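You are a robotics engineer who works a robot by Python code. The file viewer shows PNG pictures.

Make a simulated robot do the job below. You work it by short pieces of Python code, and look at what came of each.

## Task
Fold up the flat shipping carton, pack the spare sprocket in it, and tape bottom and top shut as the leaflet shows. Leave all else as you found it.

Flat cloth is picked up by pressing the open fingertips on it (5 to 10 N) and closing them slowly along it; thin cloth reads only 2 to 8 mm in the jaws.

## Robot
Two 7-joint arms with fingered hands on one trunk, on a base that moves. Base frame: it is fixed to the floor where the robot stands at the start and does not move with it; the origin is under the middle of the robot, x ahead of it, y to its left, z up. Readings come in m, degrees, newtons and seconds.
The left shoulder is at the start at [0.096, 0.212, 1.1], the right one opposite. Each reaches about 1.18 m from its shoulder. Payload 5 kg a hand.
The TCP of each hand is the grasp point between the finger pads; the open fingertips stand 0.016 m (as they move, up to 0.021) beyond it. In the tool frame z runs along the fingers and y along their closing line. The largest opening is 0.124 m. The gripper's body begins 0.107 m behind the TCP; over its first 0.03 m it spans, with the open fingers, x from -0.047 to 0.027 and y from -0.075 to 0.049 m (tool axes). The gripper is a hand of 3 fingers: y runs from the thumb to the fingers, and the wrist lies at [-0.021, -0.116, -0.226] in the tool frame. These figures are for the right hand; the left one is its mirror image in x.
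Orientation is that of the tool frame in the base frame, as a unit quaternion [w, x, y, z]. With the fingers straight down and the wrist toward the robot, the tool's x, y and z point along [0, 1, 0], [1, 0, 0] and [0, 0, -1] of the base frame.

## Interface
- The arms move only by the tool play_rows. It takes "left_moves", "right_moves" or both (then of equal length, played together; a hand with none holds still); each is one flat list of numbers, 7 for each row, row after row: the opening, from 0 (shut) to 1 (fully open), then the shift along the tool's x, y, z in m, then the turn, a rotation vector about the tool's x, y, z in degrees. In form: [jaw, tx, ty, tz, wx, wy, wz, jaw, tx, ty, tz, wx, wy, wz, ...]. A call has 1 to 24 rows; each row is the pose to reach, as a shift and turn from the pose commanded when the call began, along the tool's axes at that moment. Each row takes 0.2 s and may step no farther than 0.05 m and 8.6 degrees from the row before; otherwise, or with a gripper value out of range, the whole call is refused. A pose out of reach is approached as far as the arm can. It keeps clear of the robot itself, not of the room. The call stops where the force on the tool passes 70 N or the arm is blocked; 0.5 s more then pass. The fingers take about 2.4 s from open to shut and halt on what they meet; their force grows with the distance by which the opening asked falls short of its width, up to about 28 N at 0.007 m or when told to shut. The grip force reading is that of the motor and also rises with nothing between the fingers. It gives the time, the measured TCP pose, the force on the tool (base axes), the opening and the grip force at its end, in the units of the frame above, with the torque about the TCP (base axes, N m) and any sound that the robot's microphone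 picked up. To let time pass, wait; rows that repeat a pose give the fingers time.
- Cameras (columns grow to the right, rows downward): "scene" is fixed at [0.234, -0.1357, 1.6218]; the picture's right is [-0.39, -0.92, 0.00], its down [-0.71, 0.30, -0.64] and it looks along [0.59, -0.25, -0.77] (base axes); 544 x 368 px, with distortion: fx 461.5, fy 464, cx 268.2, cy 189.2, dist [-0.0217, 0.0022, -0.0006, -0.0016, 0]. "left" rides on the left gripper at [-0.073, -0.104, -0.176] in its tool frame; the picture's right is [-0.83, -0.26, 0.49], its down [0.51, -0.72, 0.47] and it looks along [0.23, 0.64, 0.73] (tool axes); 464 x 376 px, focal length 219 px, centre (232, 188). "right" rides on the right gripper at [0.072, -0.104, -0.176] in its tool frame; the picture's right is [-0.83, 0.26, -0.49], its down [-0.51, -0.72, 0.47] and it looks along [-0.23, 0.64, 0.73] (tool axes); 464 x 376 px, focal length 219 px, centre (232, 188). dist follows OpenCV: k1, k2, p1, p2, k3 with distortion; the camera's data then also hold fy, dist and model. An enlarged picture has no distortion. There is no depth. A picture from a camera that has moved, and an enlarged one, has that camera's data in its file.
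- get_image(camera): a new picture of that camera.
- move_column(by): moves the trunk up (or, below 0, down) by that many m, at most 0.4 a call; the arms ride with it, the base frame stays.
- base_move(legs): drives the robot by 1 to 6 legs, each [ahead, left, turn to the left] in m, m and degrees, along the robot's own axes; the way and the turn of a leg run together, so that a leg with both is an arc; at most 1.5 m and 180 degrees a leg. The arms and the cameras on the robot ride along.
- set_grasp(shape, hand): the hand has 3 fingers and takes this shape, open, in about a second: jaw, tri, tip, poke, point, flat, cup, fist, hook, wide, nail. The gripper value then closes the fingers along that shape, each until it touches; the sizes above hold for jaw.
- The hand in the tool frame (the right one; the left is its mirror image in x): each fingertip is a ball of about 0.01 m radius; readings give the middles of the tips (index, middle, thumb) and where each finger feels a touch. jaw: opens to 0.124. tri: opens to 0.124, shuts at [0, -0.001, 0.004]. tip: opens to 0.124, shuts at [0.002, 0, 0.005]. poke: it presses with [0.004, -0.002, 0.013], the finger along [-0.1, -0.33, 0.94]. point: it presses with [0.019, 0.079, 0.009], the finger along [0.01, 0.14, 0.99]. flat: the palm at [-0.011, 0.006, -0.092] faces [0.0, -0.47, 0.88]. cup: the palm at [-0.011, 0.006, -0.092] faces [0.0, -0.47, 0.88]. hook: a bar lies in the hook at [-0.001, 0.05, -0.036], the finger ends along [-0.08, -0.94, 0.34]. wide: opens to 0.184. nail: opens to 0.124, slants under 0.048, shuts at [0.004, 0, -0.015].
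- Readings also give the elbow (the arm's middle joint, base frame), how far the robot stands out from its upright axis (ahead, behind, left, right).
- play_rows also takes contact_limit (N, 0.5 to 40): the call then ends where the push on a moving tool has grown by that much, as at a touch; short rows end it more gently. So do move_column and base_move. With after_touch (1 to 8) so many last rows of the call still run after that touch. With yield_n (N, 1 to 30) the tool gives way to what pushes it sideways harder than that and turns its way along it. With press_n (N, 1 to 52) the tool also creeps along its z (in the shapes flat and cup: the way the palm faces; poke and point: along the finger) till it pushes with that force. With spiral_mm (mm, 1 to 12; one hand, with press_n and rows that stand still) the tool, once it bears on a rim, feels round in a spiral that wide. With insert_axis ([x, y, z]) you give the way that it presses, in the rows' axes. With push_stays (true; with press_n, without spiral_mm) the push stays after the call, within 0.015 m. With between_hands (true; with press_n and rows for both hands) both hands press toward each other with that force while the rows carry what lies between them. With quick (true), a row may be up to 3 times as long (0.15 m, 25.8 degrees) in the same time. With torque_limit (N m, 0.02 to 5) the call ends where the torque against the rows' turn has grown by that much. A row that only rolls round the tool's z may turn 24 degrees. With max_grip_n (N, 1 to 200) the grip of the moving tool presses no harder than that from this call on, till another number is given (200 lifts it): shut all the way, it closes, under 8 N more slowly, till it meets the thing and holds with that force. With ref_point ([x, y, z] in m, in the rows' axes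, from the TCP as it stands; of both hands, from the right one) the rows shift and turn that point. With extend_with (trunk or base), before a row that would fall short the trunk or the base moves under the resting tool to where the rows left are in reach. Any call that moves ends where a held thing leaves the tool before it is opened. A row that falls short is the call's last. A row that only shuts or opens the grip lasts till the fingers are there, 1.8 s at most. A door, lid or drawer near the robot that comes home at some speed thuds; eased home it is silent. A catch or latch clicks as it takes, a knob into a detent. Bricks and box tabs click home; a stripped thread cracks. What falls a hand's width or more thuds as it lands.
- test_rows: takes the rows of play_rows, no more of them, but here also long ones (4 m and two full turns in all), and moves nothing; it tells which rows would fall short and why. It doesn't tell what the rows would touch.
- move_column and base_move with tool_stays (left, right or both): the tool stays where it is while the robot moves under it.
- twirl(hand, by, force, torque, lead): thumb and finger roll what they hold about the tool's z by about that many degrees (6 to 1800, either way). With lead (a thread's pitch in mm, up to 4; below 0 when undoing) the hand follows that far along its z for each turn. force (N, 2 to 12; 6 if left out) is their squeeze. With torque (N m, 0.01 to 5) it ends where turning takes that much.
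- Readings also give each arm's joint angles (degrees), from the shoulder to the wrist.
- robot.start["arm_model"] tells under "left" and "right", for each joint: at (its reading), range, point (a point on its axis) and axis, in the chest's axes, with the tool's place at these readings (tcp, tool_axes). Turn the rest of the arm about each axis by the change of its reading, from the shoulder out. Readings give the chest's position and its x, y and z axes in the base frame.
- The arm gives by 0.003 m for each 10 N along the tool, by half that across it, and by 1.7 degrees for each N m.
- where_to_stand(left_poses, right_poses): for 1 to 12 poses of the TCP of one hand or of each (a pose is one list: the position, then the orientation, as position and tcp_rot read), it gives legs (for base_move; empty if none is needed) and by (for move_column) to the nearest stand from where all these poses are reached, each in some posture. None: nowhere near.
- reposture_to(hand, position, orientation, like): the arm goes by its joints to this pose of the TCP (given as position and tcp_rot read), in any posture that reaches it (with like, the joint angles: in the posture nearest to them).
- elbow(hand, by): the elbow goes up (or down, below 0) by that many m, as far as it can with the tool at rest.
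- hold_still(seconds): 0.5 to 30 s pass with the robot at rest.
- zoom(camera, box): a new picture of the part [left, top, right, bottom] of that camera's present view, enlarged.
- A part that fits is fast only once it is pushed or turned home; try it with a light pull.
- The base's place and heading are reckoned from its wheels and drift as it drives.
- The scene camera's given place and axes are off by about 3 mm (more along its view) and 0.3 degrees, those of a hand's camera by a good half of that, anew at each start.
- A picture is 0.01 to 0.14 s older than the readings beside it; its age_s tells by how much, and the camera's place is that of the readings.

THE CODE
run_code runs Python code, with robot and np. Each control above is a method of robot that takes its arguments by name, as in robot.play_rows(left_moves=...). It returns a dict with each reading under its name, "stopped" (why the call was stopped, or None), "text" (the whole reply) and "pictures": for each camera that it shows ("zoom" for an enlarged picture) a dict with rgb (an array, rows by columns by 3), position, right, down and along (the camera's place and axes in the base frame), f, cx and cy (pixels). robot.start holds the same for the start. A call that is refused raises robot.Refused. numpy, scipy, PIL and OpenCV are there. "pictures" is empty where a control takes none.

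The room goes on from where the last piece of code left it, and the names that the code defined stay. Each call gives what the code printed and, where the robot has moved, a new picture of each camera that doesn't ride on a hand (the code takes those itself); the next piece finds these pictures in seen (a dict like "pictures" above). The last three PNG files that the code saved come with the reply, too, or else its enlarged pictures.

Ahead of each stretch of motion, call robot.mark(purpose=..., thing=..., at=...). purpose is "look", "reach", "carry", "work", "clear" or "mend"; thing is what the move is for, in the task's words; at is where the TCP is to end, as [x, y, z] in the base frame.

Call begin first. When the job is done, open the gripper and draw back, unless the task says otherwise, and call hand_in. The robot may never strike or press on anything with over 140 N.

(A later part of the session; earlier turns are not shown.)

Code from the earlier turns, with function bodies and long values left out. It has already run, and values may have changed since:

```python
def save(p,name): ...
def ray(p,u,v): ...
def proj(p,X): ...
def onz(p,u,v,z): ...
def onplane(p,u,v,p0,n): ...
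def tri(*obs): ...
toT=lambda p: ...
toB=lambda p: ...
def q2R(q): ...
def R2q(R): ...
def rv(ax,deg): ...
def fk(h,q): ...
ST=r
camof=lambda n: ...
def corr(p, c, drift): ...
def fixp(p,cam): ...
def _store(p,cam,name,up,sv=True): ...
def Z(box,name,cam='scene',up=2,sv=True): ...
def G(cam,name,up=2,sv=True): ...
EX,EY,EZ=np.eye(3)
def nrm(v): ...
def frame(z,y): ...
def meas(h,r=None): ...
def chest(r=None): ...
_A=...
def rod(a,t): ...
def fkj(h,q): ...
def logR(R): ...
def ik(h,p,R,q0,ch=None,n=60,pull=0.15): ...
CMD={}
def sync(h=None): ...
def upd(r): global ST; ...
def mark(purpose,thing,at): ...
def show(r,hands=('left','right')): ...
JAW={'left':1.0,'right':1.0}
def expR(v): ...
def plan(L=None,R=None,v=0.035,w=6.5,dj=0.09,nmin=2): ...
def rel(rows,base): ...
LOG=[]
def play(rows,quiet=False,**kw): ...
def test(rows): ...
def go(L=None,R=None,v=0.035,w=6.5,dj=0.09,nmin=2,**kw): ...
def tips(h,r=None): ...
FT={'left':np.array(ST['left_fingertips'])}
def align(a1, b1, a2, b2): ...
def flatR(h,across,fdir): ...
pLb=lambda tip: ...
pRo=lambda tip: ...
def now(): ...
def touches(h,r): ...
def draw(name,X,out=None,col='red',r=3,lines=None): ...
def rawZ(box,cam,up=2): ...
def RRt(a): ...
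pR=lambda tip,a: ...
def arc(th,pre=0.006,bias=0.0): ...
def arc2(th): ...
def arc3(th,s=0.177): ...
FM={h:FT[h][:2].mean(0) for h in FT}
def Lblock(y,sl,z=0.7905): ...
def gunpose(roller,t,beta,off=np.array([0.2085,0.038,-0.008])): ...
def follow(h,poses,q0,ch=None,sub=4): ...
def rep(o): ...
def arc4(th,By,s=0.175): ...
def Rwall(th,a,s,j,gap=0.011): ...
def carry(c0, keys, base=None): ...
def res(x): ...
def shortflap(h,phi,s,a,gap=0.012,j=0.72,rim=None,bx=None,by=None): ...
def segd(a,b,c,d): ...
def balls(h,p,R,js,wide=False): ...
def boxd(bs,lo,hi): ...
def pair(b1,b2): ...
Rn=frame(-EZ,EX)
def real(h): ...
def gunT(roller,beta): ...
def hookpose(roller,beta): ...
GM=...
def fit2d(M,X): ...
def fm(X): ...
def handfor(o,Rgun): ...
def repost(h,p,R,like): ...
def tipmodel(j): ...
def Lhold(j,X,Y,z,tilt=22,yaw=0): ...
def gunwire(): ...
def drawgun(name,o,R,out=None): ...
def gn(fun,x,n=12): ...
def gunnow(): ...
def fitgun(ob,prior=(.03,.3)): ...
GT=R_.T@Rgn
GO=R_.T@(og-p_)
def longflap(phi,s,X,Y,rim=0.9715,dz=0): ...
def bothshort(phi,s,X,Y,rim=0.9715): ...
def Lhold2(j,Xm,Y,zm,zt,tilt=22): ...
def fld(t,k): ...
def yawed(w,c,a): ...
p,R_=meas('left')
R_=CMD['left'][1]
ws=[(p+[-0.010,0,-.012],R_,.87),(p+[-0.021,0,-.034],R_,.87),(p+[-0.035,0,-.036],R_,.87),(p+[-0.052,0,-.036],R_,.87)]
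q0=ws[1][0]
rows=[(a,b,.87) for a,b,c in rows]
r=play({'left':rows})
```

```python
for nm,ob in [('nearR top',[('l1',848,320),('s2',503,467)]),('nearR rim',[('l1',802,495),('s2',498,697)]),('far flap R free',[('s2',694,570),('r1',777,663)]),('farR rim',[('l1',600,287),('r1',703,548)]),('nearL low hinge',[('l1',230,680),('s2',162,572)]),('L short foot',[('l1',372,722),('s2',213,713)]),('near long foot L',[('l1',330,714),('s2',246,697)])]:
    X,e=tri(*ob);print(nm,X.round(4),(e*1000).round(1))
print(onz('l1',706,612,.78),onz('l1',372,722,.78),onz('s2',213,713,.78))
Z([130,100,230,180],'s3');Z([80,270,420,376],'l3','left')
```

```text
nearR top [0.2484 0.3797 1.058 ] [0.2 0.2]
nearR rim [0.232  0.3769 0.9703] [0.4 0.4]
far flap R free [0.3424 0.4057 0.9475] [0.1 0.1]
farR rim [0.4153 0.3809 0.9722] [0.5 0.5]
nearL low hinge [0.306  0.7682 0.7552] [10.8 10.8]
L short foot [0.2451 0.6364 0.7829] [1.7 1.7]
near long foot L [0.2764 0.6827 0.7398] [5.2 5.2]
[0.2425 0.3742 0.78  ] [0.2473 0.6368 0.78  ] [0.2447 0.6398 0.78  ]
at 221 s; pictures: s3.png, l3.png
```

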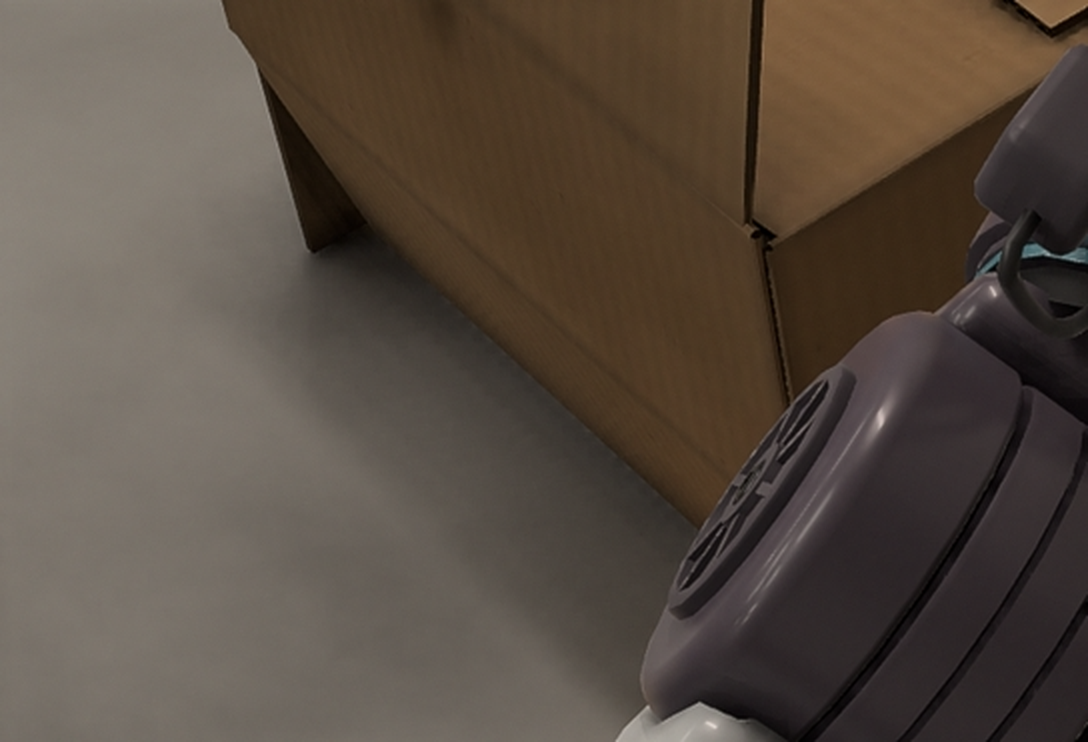

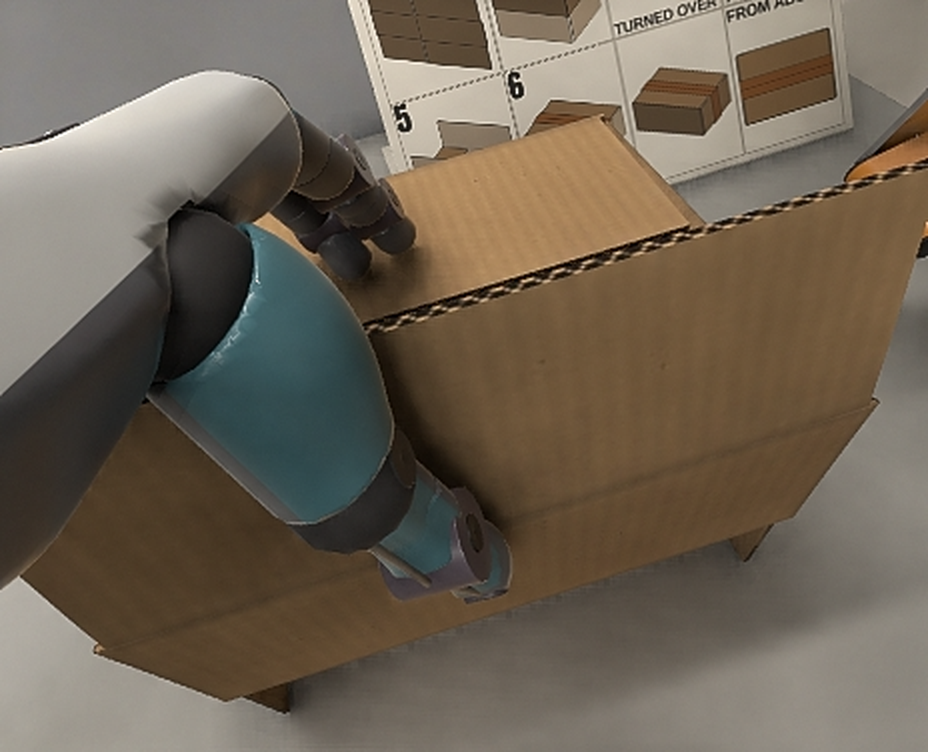

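```python
def jtips(j):  # left hand, jaw shape: middle, thumb
    return np.array([0.016,0.010+0.062*j,0.005]),np.array([0,-0.011-0.061*j,0.004-0.002*j])
def Lthumb(j,X,Y,z,dz=0.0,tilt=22):
    m_,t_=jtips(j);R_=rv(EX,-tilt)@Rn;d=R_@(m_-t_);a=np.degrees(np.arctan2(d[2],d[0])-np.arcsin(dz/np.hypot(d[0],d[2])));R_=rv(EY,a)@R_
    return (np.array([X,Y,z])-R_@t_,R_,j)
upd(robot.hold_still(seconds=1.0))
ws=[Lthumb(.9,0.219,.515,0.995,.004),Lthumb(.9,0.222,.515,1.035,.008),Lthumb(.75,0.228,.515,1.068,.008),Lthumb(.5,0.244,.515,1.076,.006)]
mark('reach','near long bottom flap of the carton',ws[-1][0])
r=go(L=ws,v=0.014,dj=0.08);print(tips('left'),touches('left',r))
Z([120,10,300,130],'s2');G('left','l1');G('right','r1')
```

```text
t 225.1 stopped: None {'right_touch': [[0.012, -0.0014, -0.0604], [-0.0124, -0.0027, -0.0718], [0.0253, -0.0089, -0.0849]], "left joints allow a turn about the tool's z of": [230.0, -100.0]}
  left [0.2864 0.5158 1.0817] dev [ 2.  -0.3 -4. ] [ 0.2  0.2 -0.1] F [-1.  -0.1 -0.1] M [-0.05 -0.   -0.01] w 0.0629 g 0.1 q [ 72  27 -48 114  30 -82  66]
[[0.3272 0.5062 1.087 ]
 [0.3287 0.5286 1.0774]
 [0.2459 0.5143 1.0707]] []
at 225 s; pictures: scene, s2.png, l1.png, r1.png
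```

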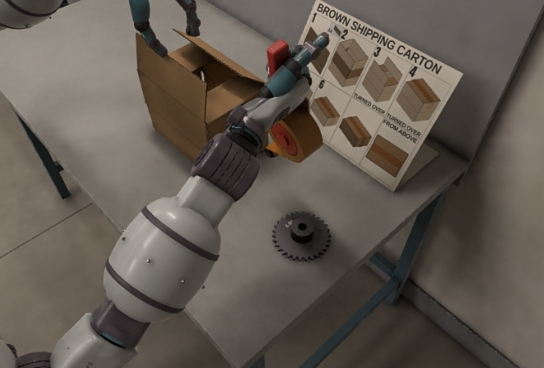

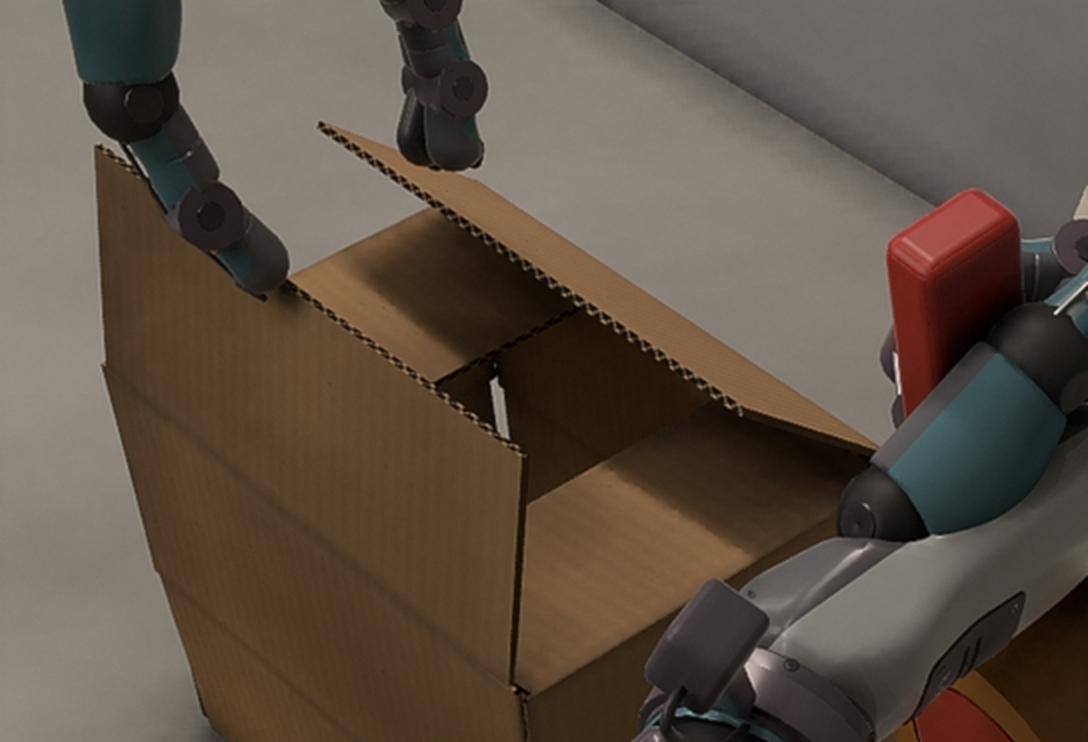

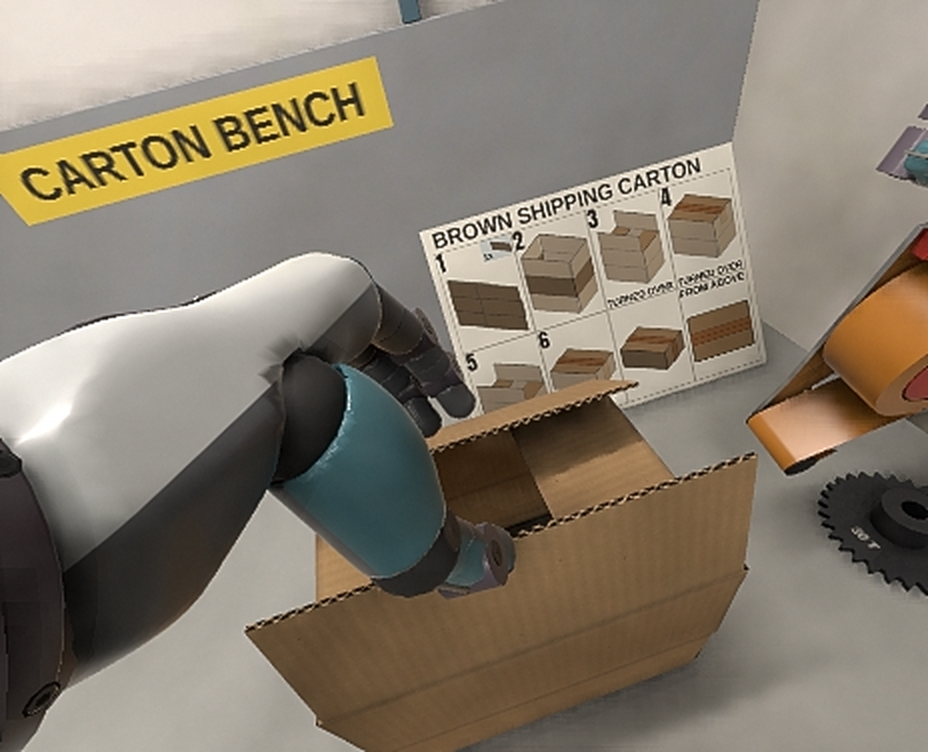

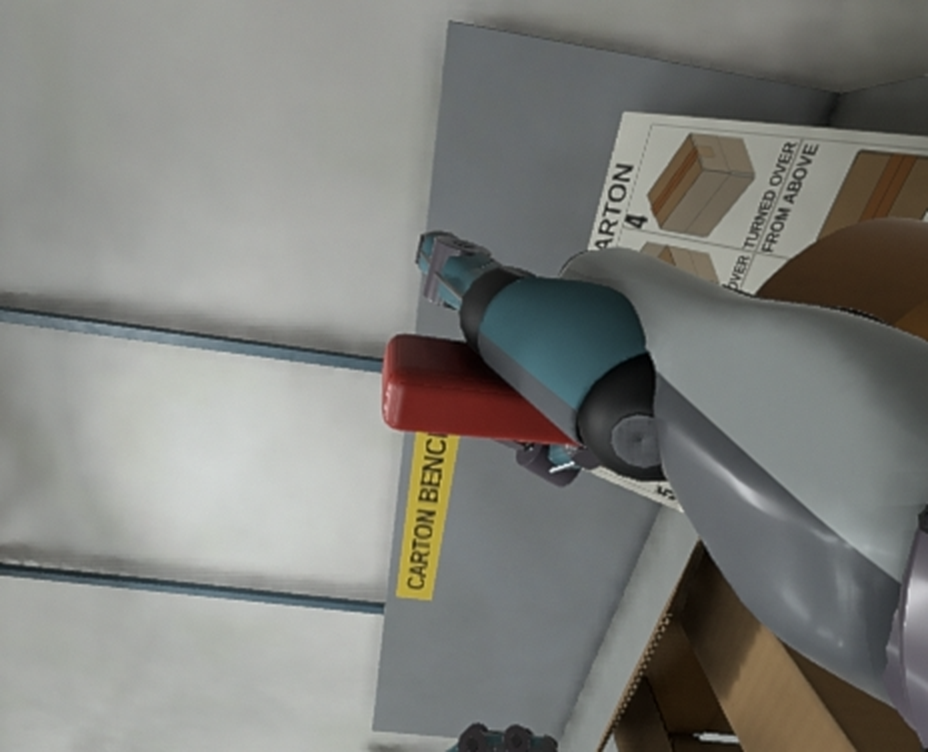

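```python
for nm,ob in [('nearR top',[('l1',755,455),('s2',524,456)]),('nearL top',[('l1',246,630),('s2',96,147)]),('nearR rim',[('l1',747,569),('s2',513,688)]),('nearL rim',[('l1',316,723),('s2',102,365)]),('far flap R free',[('s2',740,407),('l1',634,381)]),('farR rim',[('s2',878,452),('r1',698,541)])]:
    X,e=tri(*ob);print(nm,X.round(4),(e*1000).round(1))
Z([200,235,300,305],'l3','left');Z([145,35,195,75],'s3')
```

```text
nearR top [0.2547 0.3762 1.061 ] [0. 0.]
nearL top [0.2506 0.6269 1.0636] [0.7 0.7]
nearR rim [0.2362 0.3734 0.9741] [0.2 0.2]
nearL rim [0.2341 0.633  0.9734] [1. 1.]
far flap R free [0.3511 0.3824 1.0301] [1. 1.]
farR rim [0.4031 0.3664 0.9892] [3. 3.]
at 225 s; pictures: l3.png, s3.png
```

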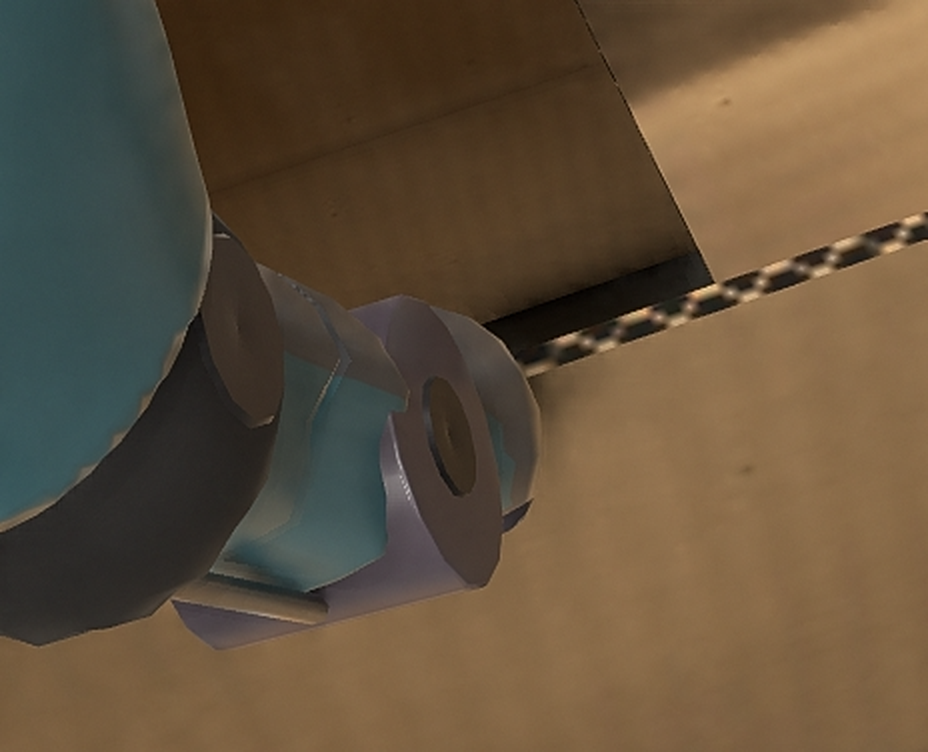

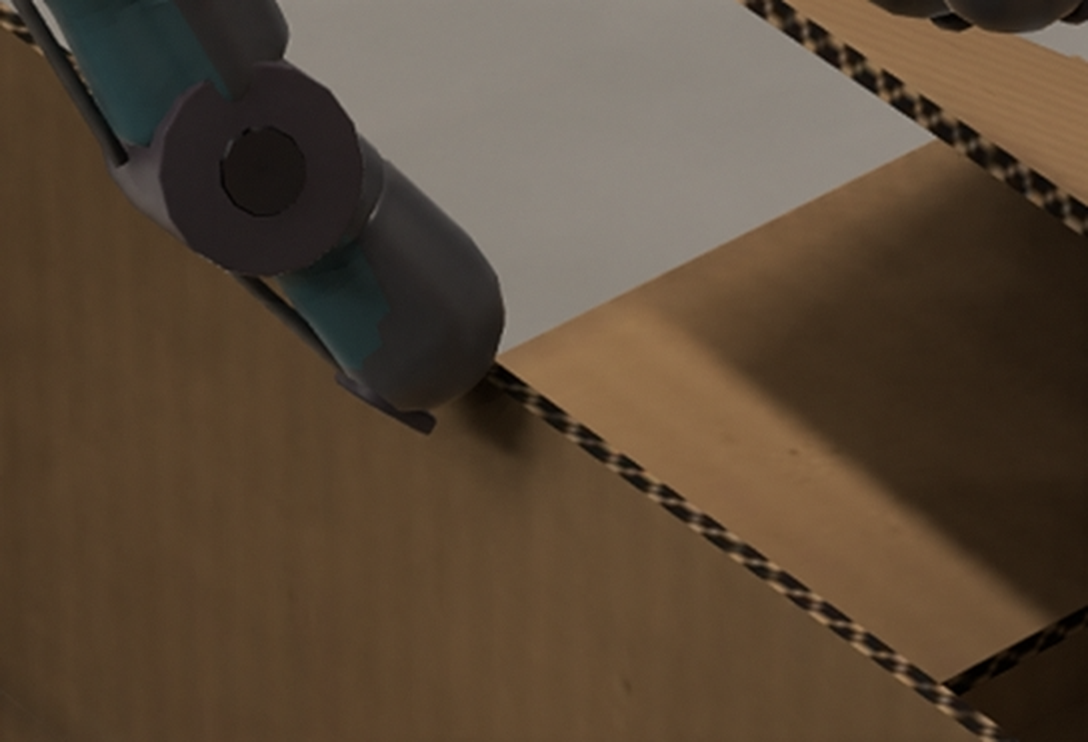

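```python
sync('left');j=.37
mark('work','near long bottom flap of the carton',[0.326,0.516,1.05])
a=Lthumb(j,0.2485,.515,1.0725,.006)
ws=[Lthumb(j,x,.515,z,.007) for x,z in [(0.2505,1.0665),(0.2634,1.0625),(0.2799,1.0545),(0.294,1.042)]]
p0,R0=CMD['left']
rows=[((p0+a[0])/2,R0,.43),a,a]
sv=dict(CMD);sj=dict(JAW);CMD['left']=a[:2];JAW['left']=j
rows+=plan(L=ws,v=0.006)['left'];CMD.update(sv);JAW.update(sj)
r=play({'left':rows});print(tips('left'),touches('left',r))
Z([120,10,300,130],'s2');G('left','l1')
```

```text
t 228.4 stopped: None {'left_touch': [None, None, [0.0018, -0.0251, 0.0083]], 'right_touch': [[0.0117, -0.0015, -0.061], [-0.0122, -0.0021, -0.0712], [0.0261, -0.01, -0.085]], "left joints allow a turn about the tool's z of": [220.0, -110.0]}
  left [0.3237 0.5157 1.0526] dev [-2.4 -0.5  0.4] [-0.2 -0.1 -0.1] F [-1.1  0.4 -0.4] M [ 0.02 -0.02  0.  ] w 0.0455 g 0.1 q [ 70  26 -49 109  26 -74  64]
[[0.3575 0.5063 1.0575]
 [0.3582 0.5288 1.0495]
 [0.2906 0.5148 1.0412]] [None, None, [0.3011, 0.5142, 1.0389]]
at 228 s; pictures: scene, s2.png, l1.png
```

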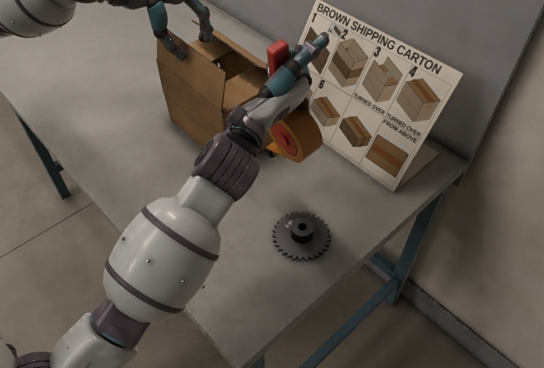

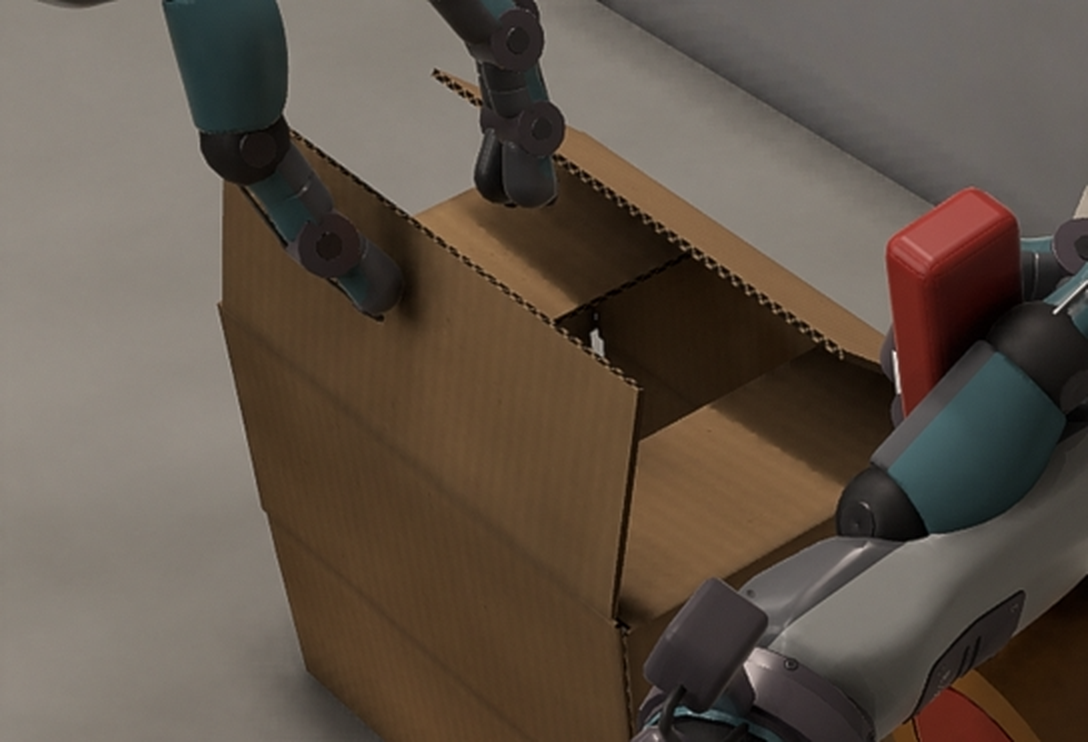

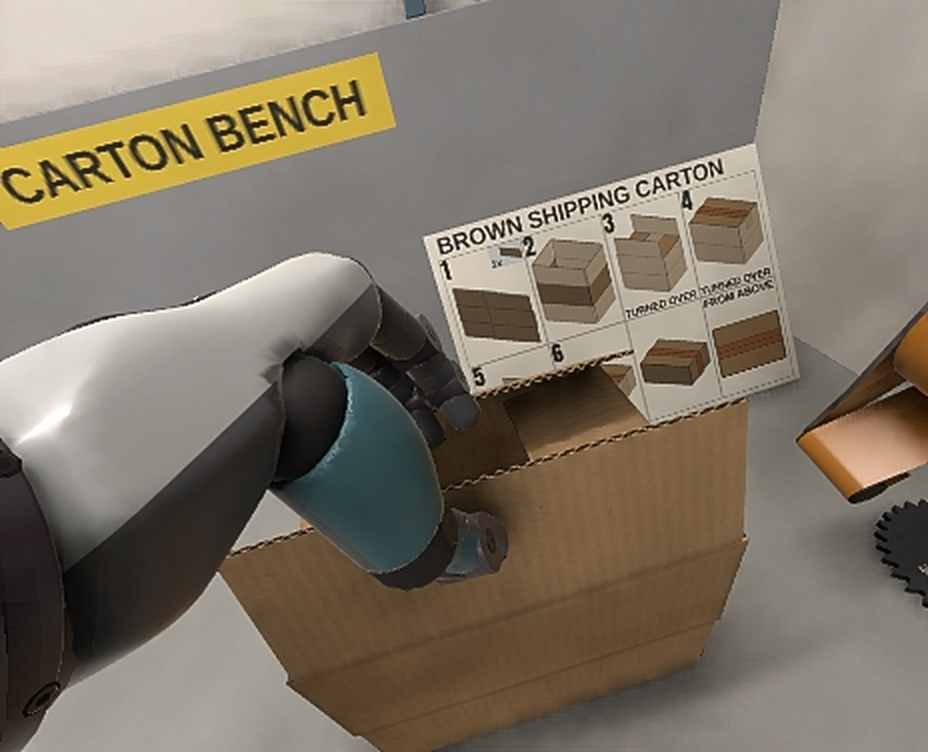

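```python
print(FT,FM)
for i,t in enumerate(LOG):
    if fld(t,'left_shape')=='flat': print(i,fld(t,'left_fingertips'),fld(t,'left_touch'),fld(t,'left_joint angles'))
for nm,ob in [('nearR top',[('l1',747,398),('s2',640,388)]),('nearR rim',[('l1',747,538),('s2',613,621)]),('nearL rim',[('l1',287,683),('s2',219,305)]),('far flap R free',[('s2',840,351),('l1',632,351)])]:
    X,e=tri(*ob);print(nm,X.round(4),(e*1000).round(1))
print(_A['left'][5],_A['right'][5]);print(chest());print(GT,GO);print(GM)
```

```text
{'left': array([[-0.0164,  0.1187, -0.0297],
       [ 0.015 ,  0.1314, -0.0243],
       [-0.0504,  0.0701, -0.0585]]), 'right': array([[ 0.0164,  0.1187, -0.0297],
       [-0.015 ,  0.1314, -0.0243],
       [ 0.0504,  0.0701, -0.0585]])} {'left': array([-0.0007,  0.125 , -0.027 ]), 'right': array([ 0.0007,  0.125 , -0.027 ])}
0 [[-0.0164, 0.1187, -0.0297], [0.015, 0.1314, -0.0243], [-0.0504, 0.0701, -0.0585]] None [90.1, 69.8, -98.4, 110.8, 69.9, -37.5, -26.3]
1 [[-0.0164, 0.1187, -0.0297], [0.0151, 0.1324, -0.024], [-0.0504, 0.0701, -0.0585]] [-, [0.014, 0.1332, -0.0157], -] [89.8, 69.0, -99.9, 109.4, 69.4, -35.4, -26.4]
2 [[-0.0164, 0.1187, -0.0297], [0.0149, 0.1318, -0.0245], [-0.0504, 0.0701, -0.0585]] [-, [0.0138, 0.1318, -0.0151], -] [89.8, 69.0, -99.9, 109.4, 69.4, -35.3, -26.3]
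3 [[-0.0164, 0.1187, -0.0297], [0.0149, 0.1318, -0.0245], [-0.0504, 0.0701, -0.0585]] None [89.7, 68.6, -99.7, 109.7, 68.5, -35.7, -25.2]
4 [[-0.016, 0.117, -0.0293], [0.0151, 0.1281, -0.0208], [-0.0504, 0.0701, -0.0585]] [[-0.0226, 0.127, -0.0275], [0.013, 0.1303, -0.0131], -] [89.6, 68.7, -99.7, 109.7, 68.6, -35.4, -25.3]
5 [[-0.0163, 0.1184, -0.0286], [0.0156, 0.1304, -0.0236], [-0.0504, 0.0701, -0.0585]] [[-0.021, 0.1262, -0.0279], [0.0118, 0.138, -0.0216], -] [89.3, 68.8, -99.7, 109.4, 68.8, -34.8, -25.4]
6 [[-0.0149, 0.1222, -0.0345], [0.0154, 0.1338, -0.0318], [-0.0504, 0.0701, -0.0585]] [[-0.023, 0.1332, -0.033], [0.0088, 0.1452, -0.0286], -] [89.4, 68.4, -99.7, 109.6, 68.1, -35.5, -24.9]
7 [[-0.0154, 0.1183, -0.03], [0.0149, 0.1313, -0.0235], [-0.0504, 0.0701, -0.0585]] [[-0.0215, 0.1225, -0.0304], [0.0129, 0.1325, -0.0149], -] [89.3, 68.7, -99.6, 109.6, 68.6, -34.7, -25.4]
8 [[-0.0166, 0.1189, -0.0315], [0.0146, 0.1327, -0.0242], [-0.0504, 0.0701, -0.0585]] [-, [0.011, 0.1389, -0.0205], -] [89.3, 68.6, -99.7, 109.6, 68.6, -34.9, -25.4]
9 [[-0.0164, 0.1178, -0.0293], [0.0156, 0.1288, -0.022], [-0.0504, 0.0701, -0.0585]] [[-0.0211, 0.1222, -0.0339], [0.0131, 0.1225, -0.0468], -] [79.0, 70.5, -93.3, 100.1, 111.2, -24.0, -65.0]
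10 [[-0.0167, 0.1189, -0.0296], [0.0152, 0.131, -0.0243], [-0.0504, 0.0701, -0.0585]] None [79.3, 70.5, -93.3, 100.5, 110.9, -24.2, -64.7]
11 [[-0.0152, 0.1172, -0.0274], [0.0152, 0.131, -0.0243], [-0.0504, 0.0701, -0.0585]] None [79.4, 70.5, -93.3, 100.5, 110.9, -24.2, -64.7]
12 [[-0.0164, 0.1194, -0.0308], [0.0152, 0.131, -0.0243], [-0.0504, 0.0701, -0.0585]] None [99.0, 74.9, -95.4, 108.0, 82.0, -53.2, 9.6]
13 [[-0.0164, 0.1194, -0.0308], [0.0152, 0.131, -0.0243], [-0.0504, 0.0701, -0.0585]] None [103.7, 74.4, -93.3, 99.9, 103.1, -72.4, 112.9]
14 [[-0.0164, 0.1194, -0.0308], [0.0152, 0.131, -0.0243], [-0.0504, 0.0701, -0.0585]] None [103.8, 74.4, -93.3, 99.9, 103.1, -72.4, 112.8]
nearR top [0.3055 0.3789 1.0612] [0.1 0.1]
nearR rim [0.284  0.3774 0.9742] [0.5 0.5]
nearL rim [0.2897 0.6356 0.9737] [0.7 0.7]
far flap R free [0.3978 0.3829 1.0298] [0.1 0.1]
[[ -66.  170.]
 [ -23.  147.]
 [-147.  147.]
 [   2.  144.]
 [-164.  164.]
 [-115.  115.]
 [-172.  172.]] [[ -66.  170.]
 [ -23.  147.]
 [-147.  147.]
 [   2.  144.]
 [-164.  164.]
 [-115.  115.]
 [-172.  172.]]
(array([-0.4199,  0.5705,  1.3116]), array([[ 0.9355,  0.0206,  0.3528],
       [-0.0192,  0.9998, -0.0074],
       [-0.3528,  0.0001,  0.9357]]))
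[[-0.9105 -0.3658  0.1928]
 [ 0.3374 -0.3878  0.8578]
 [-0.239   0.8461  0.4765]] [-0.217   0.0645 -0.1041]
{'roller': array([ 0.    ,  0.    , -0.0265]), 'hub': array([-0.1044, -0.0599, -0.0285]), 'plate': array([-0.1798, -0.0731,  0.027 ]), 'blade': array([-0.0126, -0.0253, -0.0265]), 'root': array([-0.1656, -0.0336,  0.0005]), 'end': array([-0.2935, -0.033 ,  0.0005]), 'rollerfar': array([0.    , 0.    , 0.0255])}
at 228 s; pictures: none, as the robot has not moved
```

```python
def tapekeys(X,Yr,Yl,zt,b0=-35,b1=55):
    return [((X,Yr-.012,zt-.055),b0),((X,Yr-.012,zt),b0+15),((X,Yr,zt+.012),-5),((X,Yr+.05,zt+.012),5),((X,Yr+.11,zt+.012),15),((X,(Yr+Yl)/2+.05,zt+.012),25),((X,Yl,zt+.012),35),((X,Yl+.012,zt),b1-10),((X,Yl+.012,zt-.055),b1),((X,Yl+.02,zt-.075),20)]
K=tapekeys(.375,.376,.640,.976)
poses=[handfor(o,gunT(0,b)) for o,b in K]
oR=follow('right',[meas('right')]+poses,ST['right_joint angles'])[1:];rep(oR)
def gunballs(o,R):
    return [(o+R@np.array(v),r_) for v,r_ in [((0,0,0),.03),((-.05,-.02,0),.04),((-.1044,-.06,0),.062),((-.19,-.033,0),.025),((-.24,-.033,0),.025),((-.28,-.033,0),.025)]]
BR=[balls('right',p,R_,x[3])+gunballs(np.array(o),gunT(0,b)) for (p,R_),x,(o,b) in zip(poses,oR,K)]
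def flatballs(h,p,R,js):
    sg=1 if h=='right' else -1;o=balls(h,p,R,js)[:13]
    for v,r_ in(([-.021*sg,-.07,-.165],.04),([-.012*sg,-.01,-.115],.035),([-.004*sg,.03,-.09],.03),([0,.07,-.062],.026),([0,.105,-.04],.026),([0,.125,-.027],.026),([.05*sg,.06,-.062],.014),([.04*sg,0,-.09],.022),([.072*sg,-.104,-.176],.022)): o.append((p+R@v,r_))
    return o
def Lflat(c,az,a=0.07,pitch=0,roll=0):
    # c: contact point under the fingers, a: its distance behind the tip centres; az: heading of fingers; pitch>0 tips down
    f=np.array([0,.88,.47]);n=np.array([0,-.47,.88]);f/=np.linalg.norm(f);n/=np.linalg.norm(n)
    T_=np.array([f,np.cross(n,f),n]).T
    Wm=rv(EZ,az)@rv(EY,pitch)@rv(EX,roll)@np.array([EX,np.cross(-EZ,EX),-EZ]).T;R_=Wm@T_.T
    return (np.array(c)-R_@(FM['left']-a*f+0.0105*n),R_)
for az in (0,-20,-40,-60):
  for Y in (.55,.6):
    for pit in (0,20):
        c=[.375-.05,Y,.976]
        p,R_=Lflat(c,az,0.0,pit);o=follow('left',[meas('left'),(p,R_)],ST['left_joint angles'],sub=8)[-1]
        bl=flatballs('left',p,R_,o[3])
        print(az,Y,pit,o[0].round(0),'err %.3f'%o[1],'elb',o[3][3].round(2),'wr',o[3][5].round(2),[int(1000*pair(bl,b)) for b in BR])
```

```text
[ 41.  20.   2.  92.  95. -25.  79.] err 0.000 m 43 elb [-0.22  0.19  0.9 ] wr [0.2  0.16 1.03]
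     [ 46.  25.  -4. 100.  66. -29. 102.] err 0.000 m 44 elb [-0.19  0.16  0.93] wr [0.2  0.19 1.14]
     [ 50.  20.  -6. 104.  49. -40. 102.] err 0.000 m 40 elb [-0.16  0.19  0.93] wr [0.2  0.25 1.19]
     [ 53.  15. -12. 106.  35. -46. 104.] err 0.000 m 38 elb [-0.13  0.23  0.93] wr [0.2  0.34 1.21]
     [ 57.  12. -22. 105.  21. -50. 108.] err 0.000 m 34 elb [-0.1   0.27  0.94] wr [0.2  0.44 1.22]
     [ 62.   8. -34. 101.   9. -54. 112.] err 0.000 m 30 elb [-0.07  0.31  0.97] wr [0.2  0.55 1.22]
     [ 70.   2. -47.  92.   0. -59. 118.] err 0.000 m 25 elb [-0.03  0.36  1.01] wr [0.2  0.67 1.22]
     [ 74.   1. -55.  87.  -2. -61. 119.] err 0.000 m 23 elb [-0.01  0.37  1.04] wr [0.2  0.73 1.2 ]
     [ 73.  -1. -62.  80.  -7. -61. 118.] err 0.000 m 22 elb [-0.01  0.39  1.03] wr [0.2  0.76 1.13]
     [ 59.   3. -40.  93.  -3. -44. 124.] err 0.000 m 25 elb [-0.09  0.35  0.95] wr [0.2  0.63 1.13]
0 0.55 0 [ 60.  30. -68. 119. -14. -83.  73.] err 0.000 elb [-0.11  0.99  0.98] wr [0.02 0.57 1.05] [148, 137, 125, 78, 25, -5, -26, -35, -67, -61]
0 0.55 20 [ 87.  34. -84. 119.  24. -89.  84.] err 0.000 elb [-0.01  1.01  1.14] wr [0.06 0.57 1.15] [147, 136, 124, 75, 3, -67, -85, -93, -92, -86]
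0 0.6 0 [ 59.  37. -67. 121. -12. -80.  74.] err 0.000 elb [-0.13  1.04  1.  ] wr [0.02 0.62 1.05] [189, 180, 170, 125, 69, 9, -1, -15, -49, -56]
0 0.6 20 [ 84.  40. -81. 122.  24. -86.  81.] err 0.000 elb [-0.04  1.05  1.14] wr [0.06 0.62 1.15] [193, 178, 166, 124, 50, -19, -73, -75, -90, -51]
-20 0.55 0 [ 61.  43. -66. 120.  -2. -56.  65.] err 0.000 elb [-0.14  1.08  1.03] wr [0.05 0.68 1.05] [147, 137, 125, 78, 25, -5, 27, 2, -39, -21]
-20 0.55 20 [ 80.  43. -75. 120.  30. -70.  60.] err 0.000 elb [-0.07  1.08  1.12] wr [0.09 0.66 1.15] [145, 135, 123, 75, 22, -8, -53, -71, -104, -45]
-20 0.6 0 [ 59.  49. -64. 121.  -0. -52.  65.] err 0.000 elb [-0.17  1.11  1.05] wr [0.05 0.73 1.05] [194, 186, 174, 125, 69, 9, 7, 16, -16, -16]
-20 0.6 20 [ 78.  49. -72. 122.  32. -66.  56.] err 0.000 elb [-0.1   1.11  1.13] wr [0.09 0.71 1.15] [192, 184, 172, 123, 66, 6, -11, -38, -74, -18]
-40 0.55 0 [ 66.  51. -68. 114.  22. -29.  42.] err 0.000 elb [-0.15  1.13  1.08] wr [0.1  0.76 1.05] [147, 137, 125, 78, 25, -5, 44, 41, -10, 16]
-40 0.55 20 [ 79.  49. -71. 114.  49. -52.  29.] err 0.000 elb [-0.09  1.11  1.14] wr [0.14 0.74 1.15] [144, 134, 122, 74, 21, -8, -11, -43, -68, -21]
-40 0.6 0 [ 66.  56. -68. 114.  27. -24.  39.] err 0.000 elb [-0.17  1.16  1.11] wr [0.1  0.81 1.05] [194, 185, 173, 125, 68, 9, 7, 16, 9, -16]
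-40 0.6 20 [ 78.  54. -69. 115.  53. -49.  24.] err 0.000 elb [-0.12  1.14  1.15] wr [0.14 0.79 1.15] [191, 183, 171, 122, 65, 5, 6, -24, -61, -17]
-60 0.55 0 [ 79.  52. -79. 101. 101. -18. -36.] err 0.000 elb [-0.11  1.13  1.14] wr [0.19 0.83 1.05] [147, 137, 125, 77, 25, -5, 32, 38, -23, 4]
-60 0.55 20 [ 81.  49. -69. 103.  79. -47. -12.] err 0.000 elb [-0.09  1.11  1.15] wr [0.21 0.79 1.15] [144, 133, 121, 74, 21, -7, 10, -43, -89, -5]
-60 0.6 0 [ 71.  55. -68. 100. 108. -24. -46.] err 0.000 elb [-0.15  1.15  1.12] wr [0.19 0.88 1.05] [194, 185, 173, 125, 68, 9, 7, 13, 13, -16]
-60 0.6 20 [ 79.  53. -67. 103.  84. -47. -18.] err 0.000 elb [-0.11  1.14  1.15] wr [0.21 0.84 1.15] [190, 182, 170, 121, 65, 5, 7, 0, -49, -20]
at 228 s; pictures: none, as the robot has not moved
```

```python
for az in (-25,-40,-55):
  for Y in (.52,.58):
    for pit in (-10,-25):
        c=[.375-.088,Y,.976]
        p,R_=Lflat(c,az,0.02,pit);o=follow('left',[meas('left'),(p,R_)],ST['left_joint angles'],sub=8)[-1]
        bl=flatballs('left',p,R_,o[3])
        print(az,Y,pit,o[0].round(0),'err %.3f'%o[1],'elb',o[3][3].round(2),'wr',o[3][5].round(2),[int(1000*pair(bl,b)) for b in BR],'table %d'%(1000*boxd(bl,[0,0,.7],[.75,1.4,.78])))
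print()
for az in (-25,-40,-55):
    for c,pit in (([.308,.56,1.061],-8),([.375,.56,.976],0)):
        p,R_=Lflat(c,az,0.06,pit);o=follow('left',[meas('left'),(p,R_)],ST['left_joint angles'],sub=8)[-1]
        bl=flatballs('left',p,R_,o[3])
        print(az,o[0].round(0),'err %.3f'%o[1],'elb',o[3][3].round(2),'wr',o[3][5].round(2),[int(1000*pair(bl,b)) for b in BR[:6]],(FT['left']@R_.T+p).round(3).tolist())
```

```text
-25 0.52 -10 [ 53.  40. -63. 118. -17. -46.  68.] err 0.000 elb [-0.17  1.06  0.99] wr [0.03 0.66 1.  ] [123, 109, 98, 56, 20, 28, 52, 33, -12, 5] table 138
-25 0.52 -25 [ 40.  33. -53. 110. -48. -31.  83.] err 0.000 elb [-0.23  1.02  0.92] wr [0.03 0.66 0.92] [127, 113, 102, 60, 24, 31, 90, 80, 40, 43] table 72
-25 0.58 -10 [ 50.  46. -60. 119. -16. -40.  69.] err 0.000 elb [-0.2   1.1   1.01] wr [0.03 0.72 1.  ] [175, 165, 153, 107, 56, 17, 41, 51, 14, 13] table 148
-25 0.58 -25 [ 36.  38. -47. 111. -49. -26.  85.] err 0.000 elb [-0.26  1.05  0.93] wr [0.03 0.72 0.92] [179, 168, 156, 110, 60, 21, 43, 53, 49, 14] table 78
-40 0.52 -10 [ 56.  45. -63. 113.  -1. -25.  55.] err 0.000 elb [-0.17  1.09  1.02] wr [0.08 0.73 1.  ] [120, 107, 96, 55, 21, 32, 77, 58, 1, 32] table 148
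-40 0.52 -25 [ 39.  35. -45. 106. -31.  -8.  68.] err 0.000 elb [-0.24  1.03  0.93] wr [0.08 0.72 0.92] [125, 111, 100, 59, 25, 34, 91, 91, 52, 58] table 68
-40 0.58 -10 [ 54.  51. -60. 114.   1. -19.  54.] err 0.000 elb [-0.2   1.13  1.04] wr [0.08 0.79 1.  ] [172, 162, 150, 105, 55, 18, 46, 55, 24, 18] table 155
-40 0.58 -25 [ 36.  39. -40. 106. -28.  -2.  67.] err 0.000 elb [-0.26  1.06  0.94] wr [0.08 0.78 0.92] [177, 166, 154, 108, 59, 22, 47, 56, 58, 17] table 73
-55 0.52 -10 [ 72.  50. -79. 105.  29.  -4.  33.] err 0.000 elb [-0.12  1.12  1.1 ] wr [0.14 0.77 1.  ] [119, 106, 95, 55, 23, 37, 84, 78, 20, 46] table 155
-55 0.52 -25 [ 52.  42. -57.  98.  -3.  10.  51.] err 0.000 elb [-0.18  1.07  0.99] wr [0.14 0.77 0.92] [124, 110, 99, 59, 27, 37, 85, 88, 69, 60] table 78
-55 0.58 -10 [ 77.  56. -85. 105.  34.   3.  31.] err 0.000 elb [-0.14  1.15  1.14] wr [0.14 0.83 1.  ] [170, 160, 148, 103, 55, 21, 50, 57, 36, 22] table 155
-55 0.58 -25 [ 52.  47. -57.  98.   1.  15.  50.] err 0.000 elb [-0.19  1.11  1.02] wr [0.14 0.83 0.92] [175, 164, 153, 107, 59, 24, 50, 57, 64, 21] table 78

-25 [ 66.  43. -63. 118.   1. -48.  61.] err 0.000 elb [-0.12  1.08  1.05] wr [0.09 0.69 1.1 ] [178, 145, 124, 66, -2, -54] [[0.348, 0.524, 1.078], [0.373, 0.547, 1.081], [0.282, 0.517, 1.073]]
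-25 [ 68.  38. -66. 104.   9. -43.  55.] err 0.000 elb [-0.09  1.05  1.05] wr [0.16 0.68 1.05] [129, 117, 104, 56, 4, -48] [[0.417, 0.523, 0.986], [0.442, 0.546, 0.987], [0.351, 0.516, 0.988]]
-40 [ 69.  48. -65. 113.  19. -29.  46.] err 0.000 elb [-0.12  1.11  1.09] wr [0.13 0.74 1.1 ] [169, 135, 112, 55, -12, -44] [[0.337, 0.515, 1.078], [0.368, 0.53, 1.081], [0.272, 0.525, 1.073]]
-40 [ 73.  42. -71.  99.  32. -26.  34.] err 0.000 elb [-0.08  1.07  1.09] wr [0.2  0.73 1.05] [121, 108, 97, 50, 2, -48] [[0.406, 0.514, 0.986], [0.436, 0.529, 0.987], [0.341, 0.524, 0.988]]
-55 [ 88.  51. -86. 106.  60.  -8.  13.] err 0.000 elb [-0.09  1.12  1.18] wr [0.18 0.78 1.1 ] [164, 128, 104, 49, -16, -32] [[0.325, 0.509, 1.078], [0.358, 0.516, 1.081], [0.264, 0.536, 1.073]]
-55 [ 84.  43. -83.  91.  92. -15. -23.] err 0.000 elb [-0.06  1.08  1.14] wr [0.25 0.77 1.05] [108, 95, 83, 36, -12, -48] [[0.393, 0.507, 0.986], [0.426, 0.514, 0.987], [0.332, 0.534, 0.988]]
at 228 s; pictures: none, as the robot has not moved
```

```python
EDGE=np.array([0.3105,0.56,1.0615])
pf,Rf=Lflat(EDGE,-40,0.055,-6)
p0,R0=CMD['left'];dR=logR(Rf@R0.T);print(np.degrees(np.linalg.norm(dR)),pf)
hov=pf+[0,0,.115]
ws=[(p0+[-.006,0,.03],R0,.45),(p0+[-.02,.01,.06],expR(.3*dR)@R0,.7),(hov,Rf,1.0)]
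rows=plan(L=ws,v=0.03,w=7,dj=.09);test(rows)
print([x[0].round(3).tolist() for x in rows['left']])
mark('mend','near long bottom flap of the carton',hov)
r=play(rows)
r=upd(robot.set_grasp(shape='flat',hand='left'));JAW['left']=1.0;sync('left');LOG.append(r['text']);print(tips('left'))
mark('reach','near long bottom flap of the carton',pf)
r=go(L=[(pf+[0,0,.018],Rf,1.0)],v=0.025);print(tips('left'),touches('left',r))
Z([100,0,300,135],'s2');G('left','l1');G('right','r1')
```

```text
42.51794466840277 [0.2843 0.5829 0.9852]
test 10 rows: every row is in reach
left fingertips at the last pose, as now bent (base frame): [[1.147, -0.295, 1.115], [1.168, -0.303, 1.115], [1.175, -0.245, 1.077]]
[[0.325, 0.516, 1.061], [0.32, 0.516, 1.082], [0.315, 0.518, 1.098], [0.31, 0.522, 1.109], [0.305, 0.528, 1.112], [0.3, 0.536, 1.112], [0.295, 0.549, 1.11], [0.289, 0.565, 1.107], [0.286, 0.578, 1.102], [0.284, 0.583, 1.1]]
t 230.8 stopped: None {'right_touch': [[0.0118, -0.0025, -0.061], [-0.0124, -0.0024, -0.0722], [0.026, -0.0104, -0.0854]], "left joints allow a turn about the tool's z of": [210.0, -120.0]}
  left [0.2827 0.5818 1.1004] dev [-1.6 -1.1  0.2] [-0.2 -0.5  0.3] F [ 0.2 -0.1  0.2] M [0.03 0.03 0.03] w 0.0972 g 0.0 q [ 71  45 -52 119  38 -43  31]
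[[0.3334 0.5178 1.1861]
 [0.3653 0.5328 1.1912]
 [0.263  0.5236 1.1832]]
t 233.4 stopped: None {'right_touch': [[0.0125, -0.0016, -0.0616], [-0.0115, -0.0019, -0.0718], [0.0258, -0.0102, -0.0844]], "left joints allow a turn about the tool's z of": [30.0, -130.0]}
  left [0.2833 0.584  1.0044] dev [-1.   1.1  1.2] [0.1 0.2 0.1] F [-0.   0.2  0.1] M [ 0.01  0.01 -0.01] w 0.0001 g 0.0 q [ 63  45 -53 115  31 -35  30]
[[0.3363 0.5186 1.096 ]
 [0.3662 0.5347 1.0973]
 [0.2728 0.5301 1.0917]] []
at 233 s; pictures: scene, s2.png, l1.png, r1.png
```

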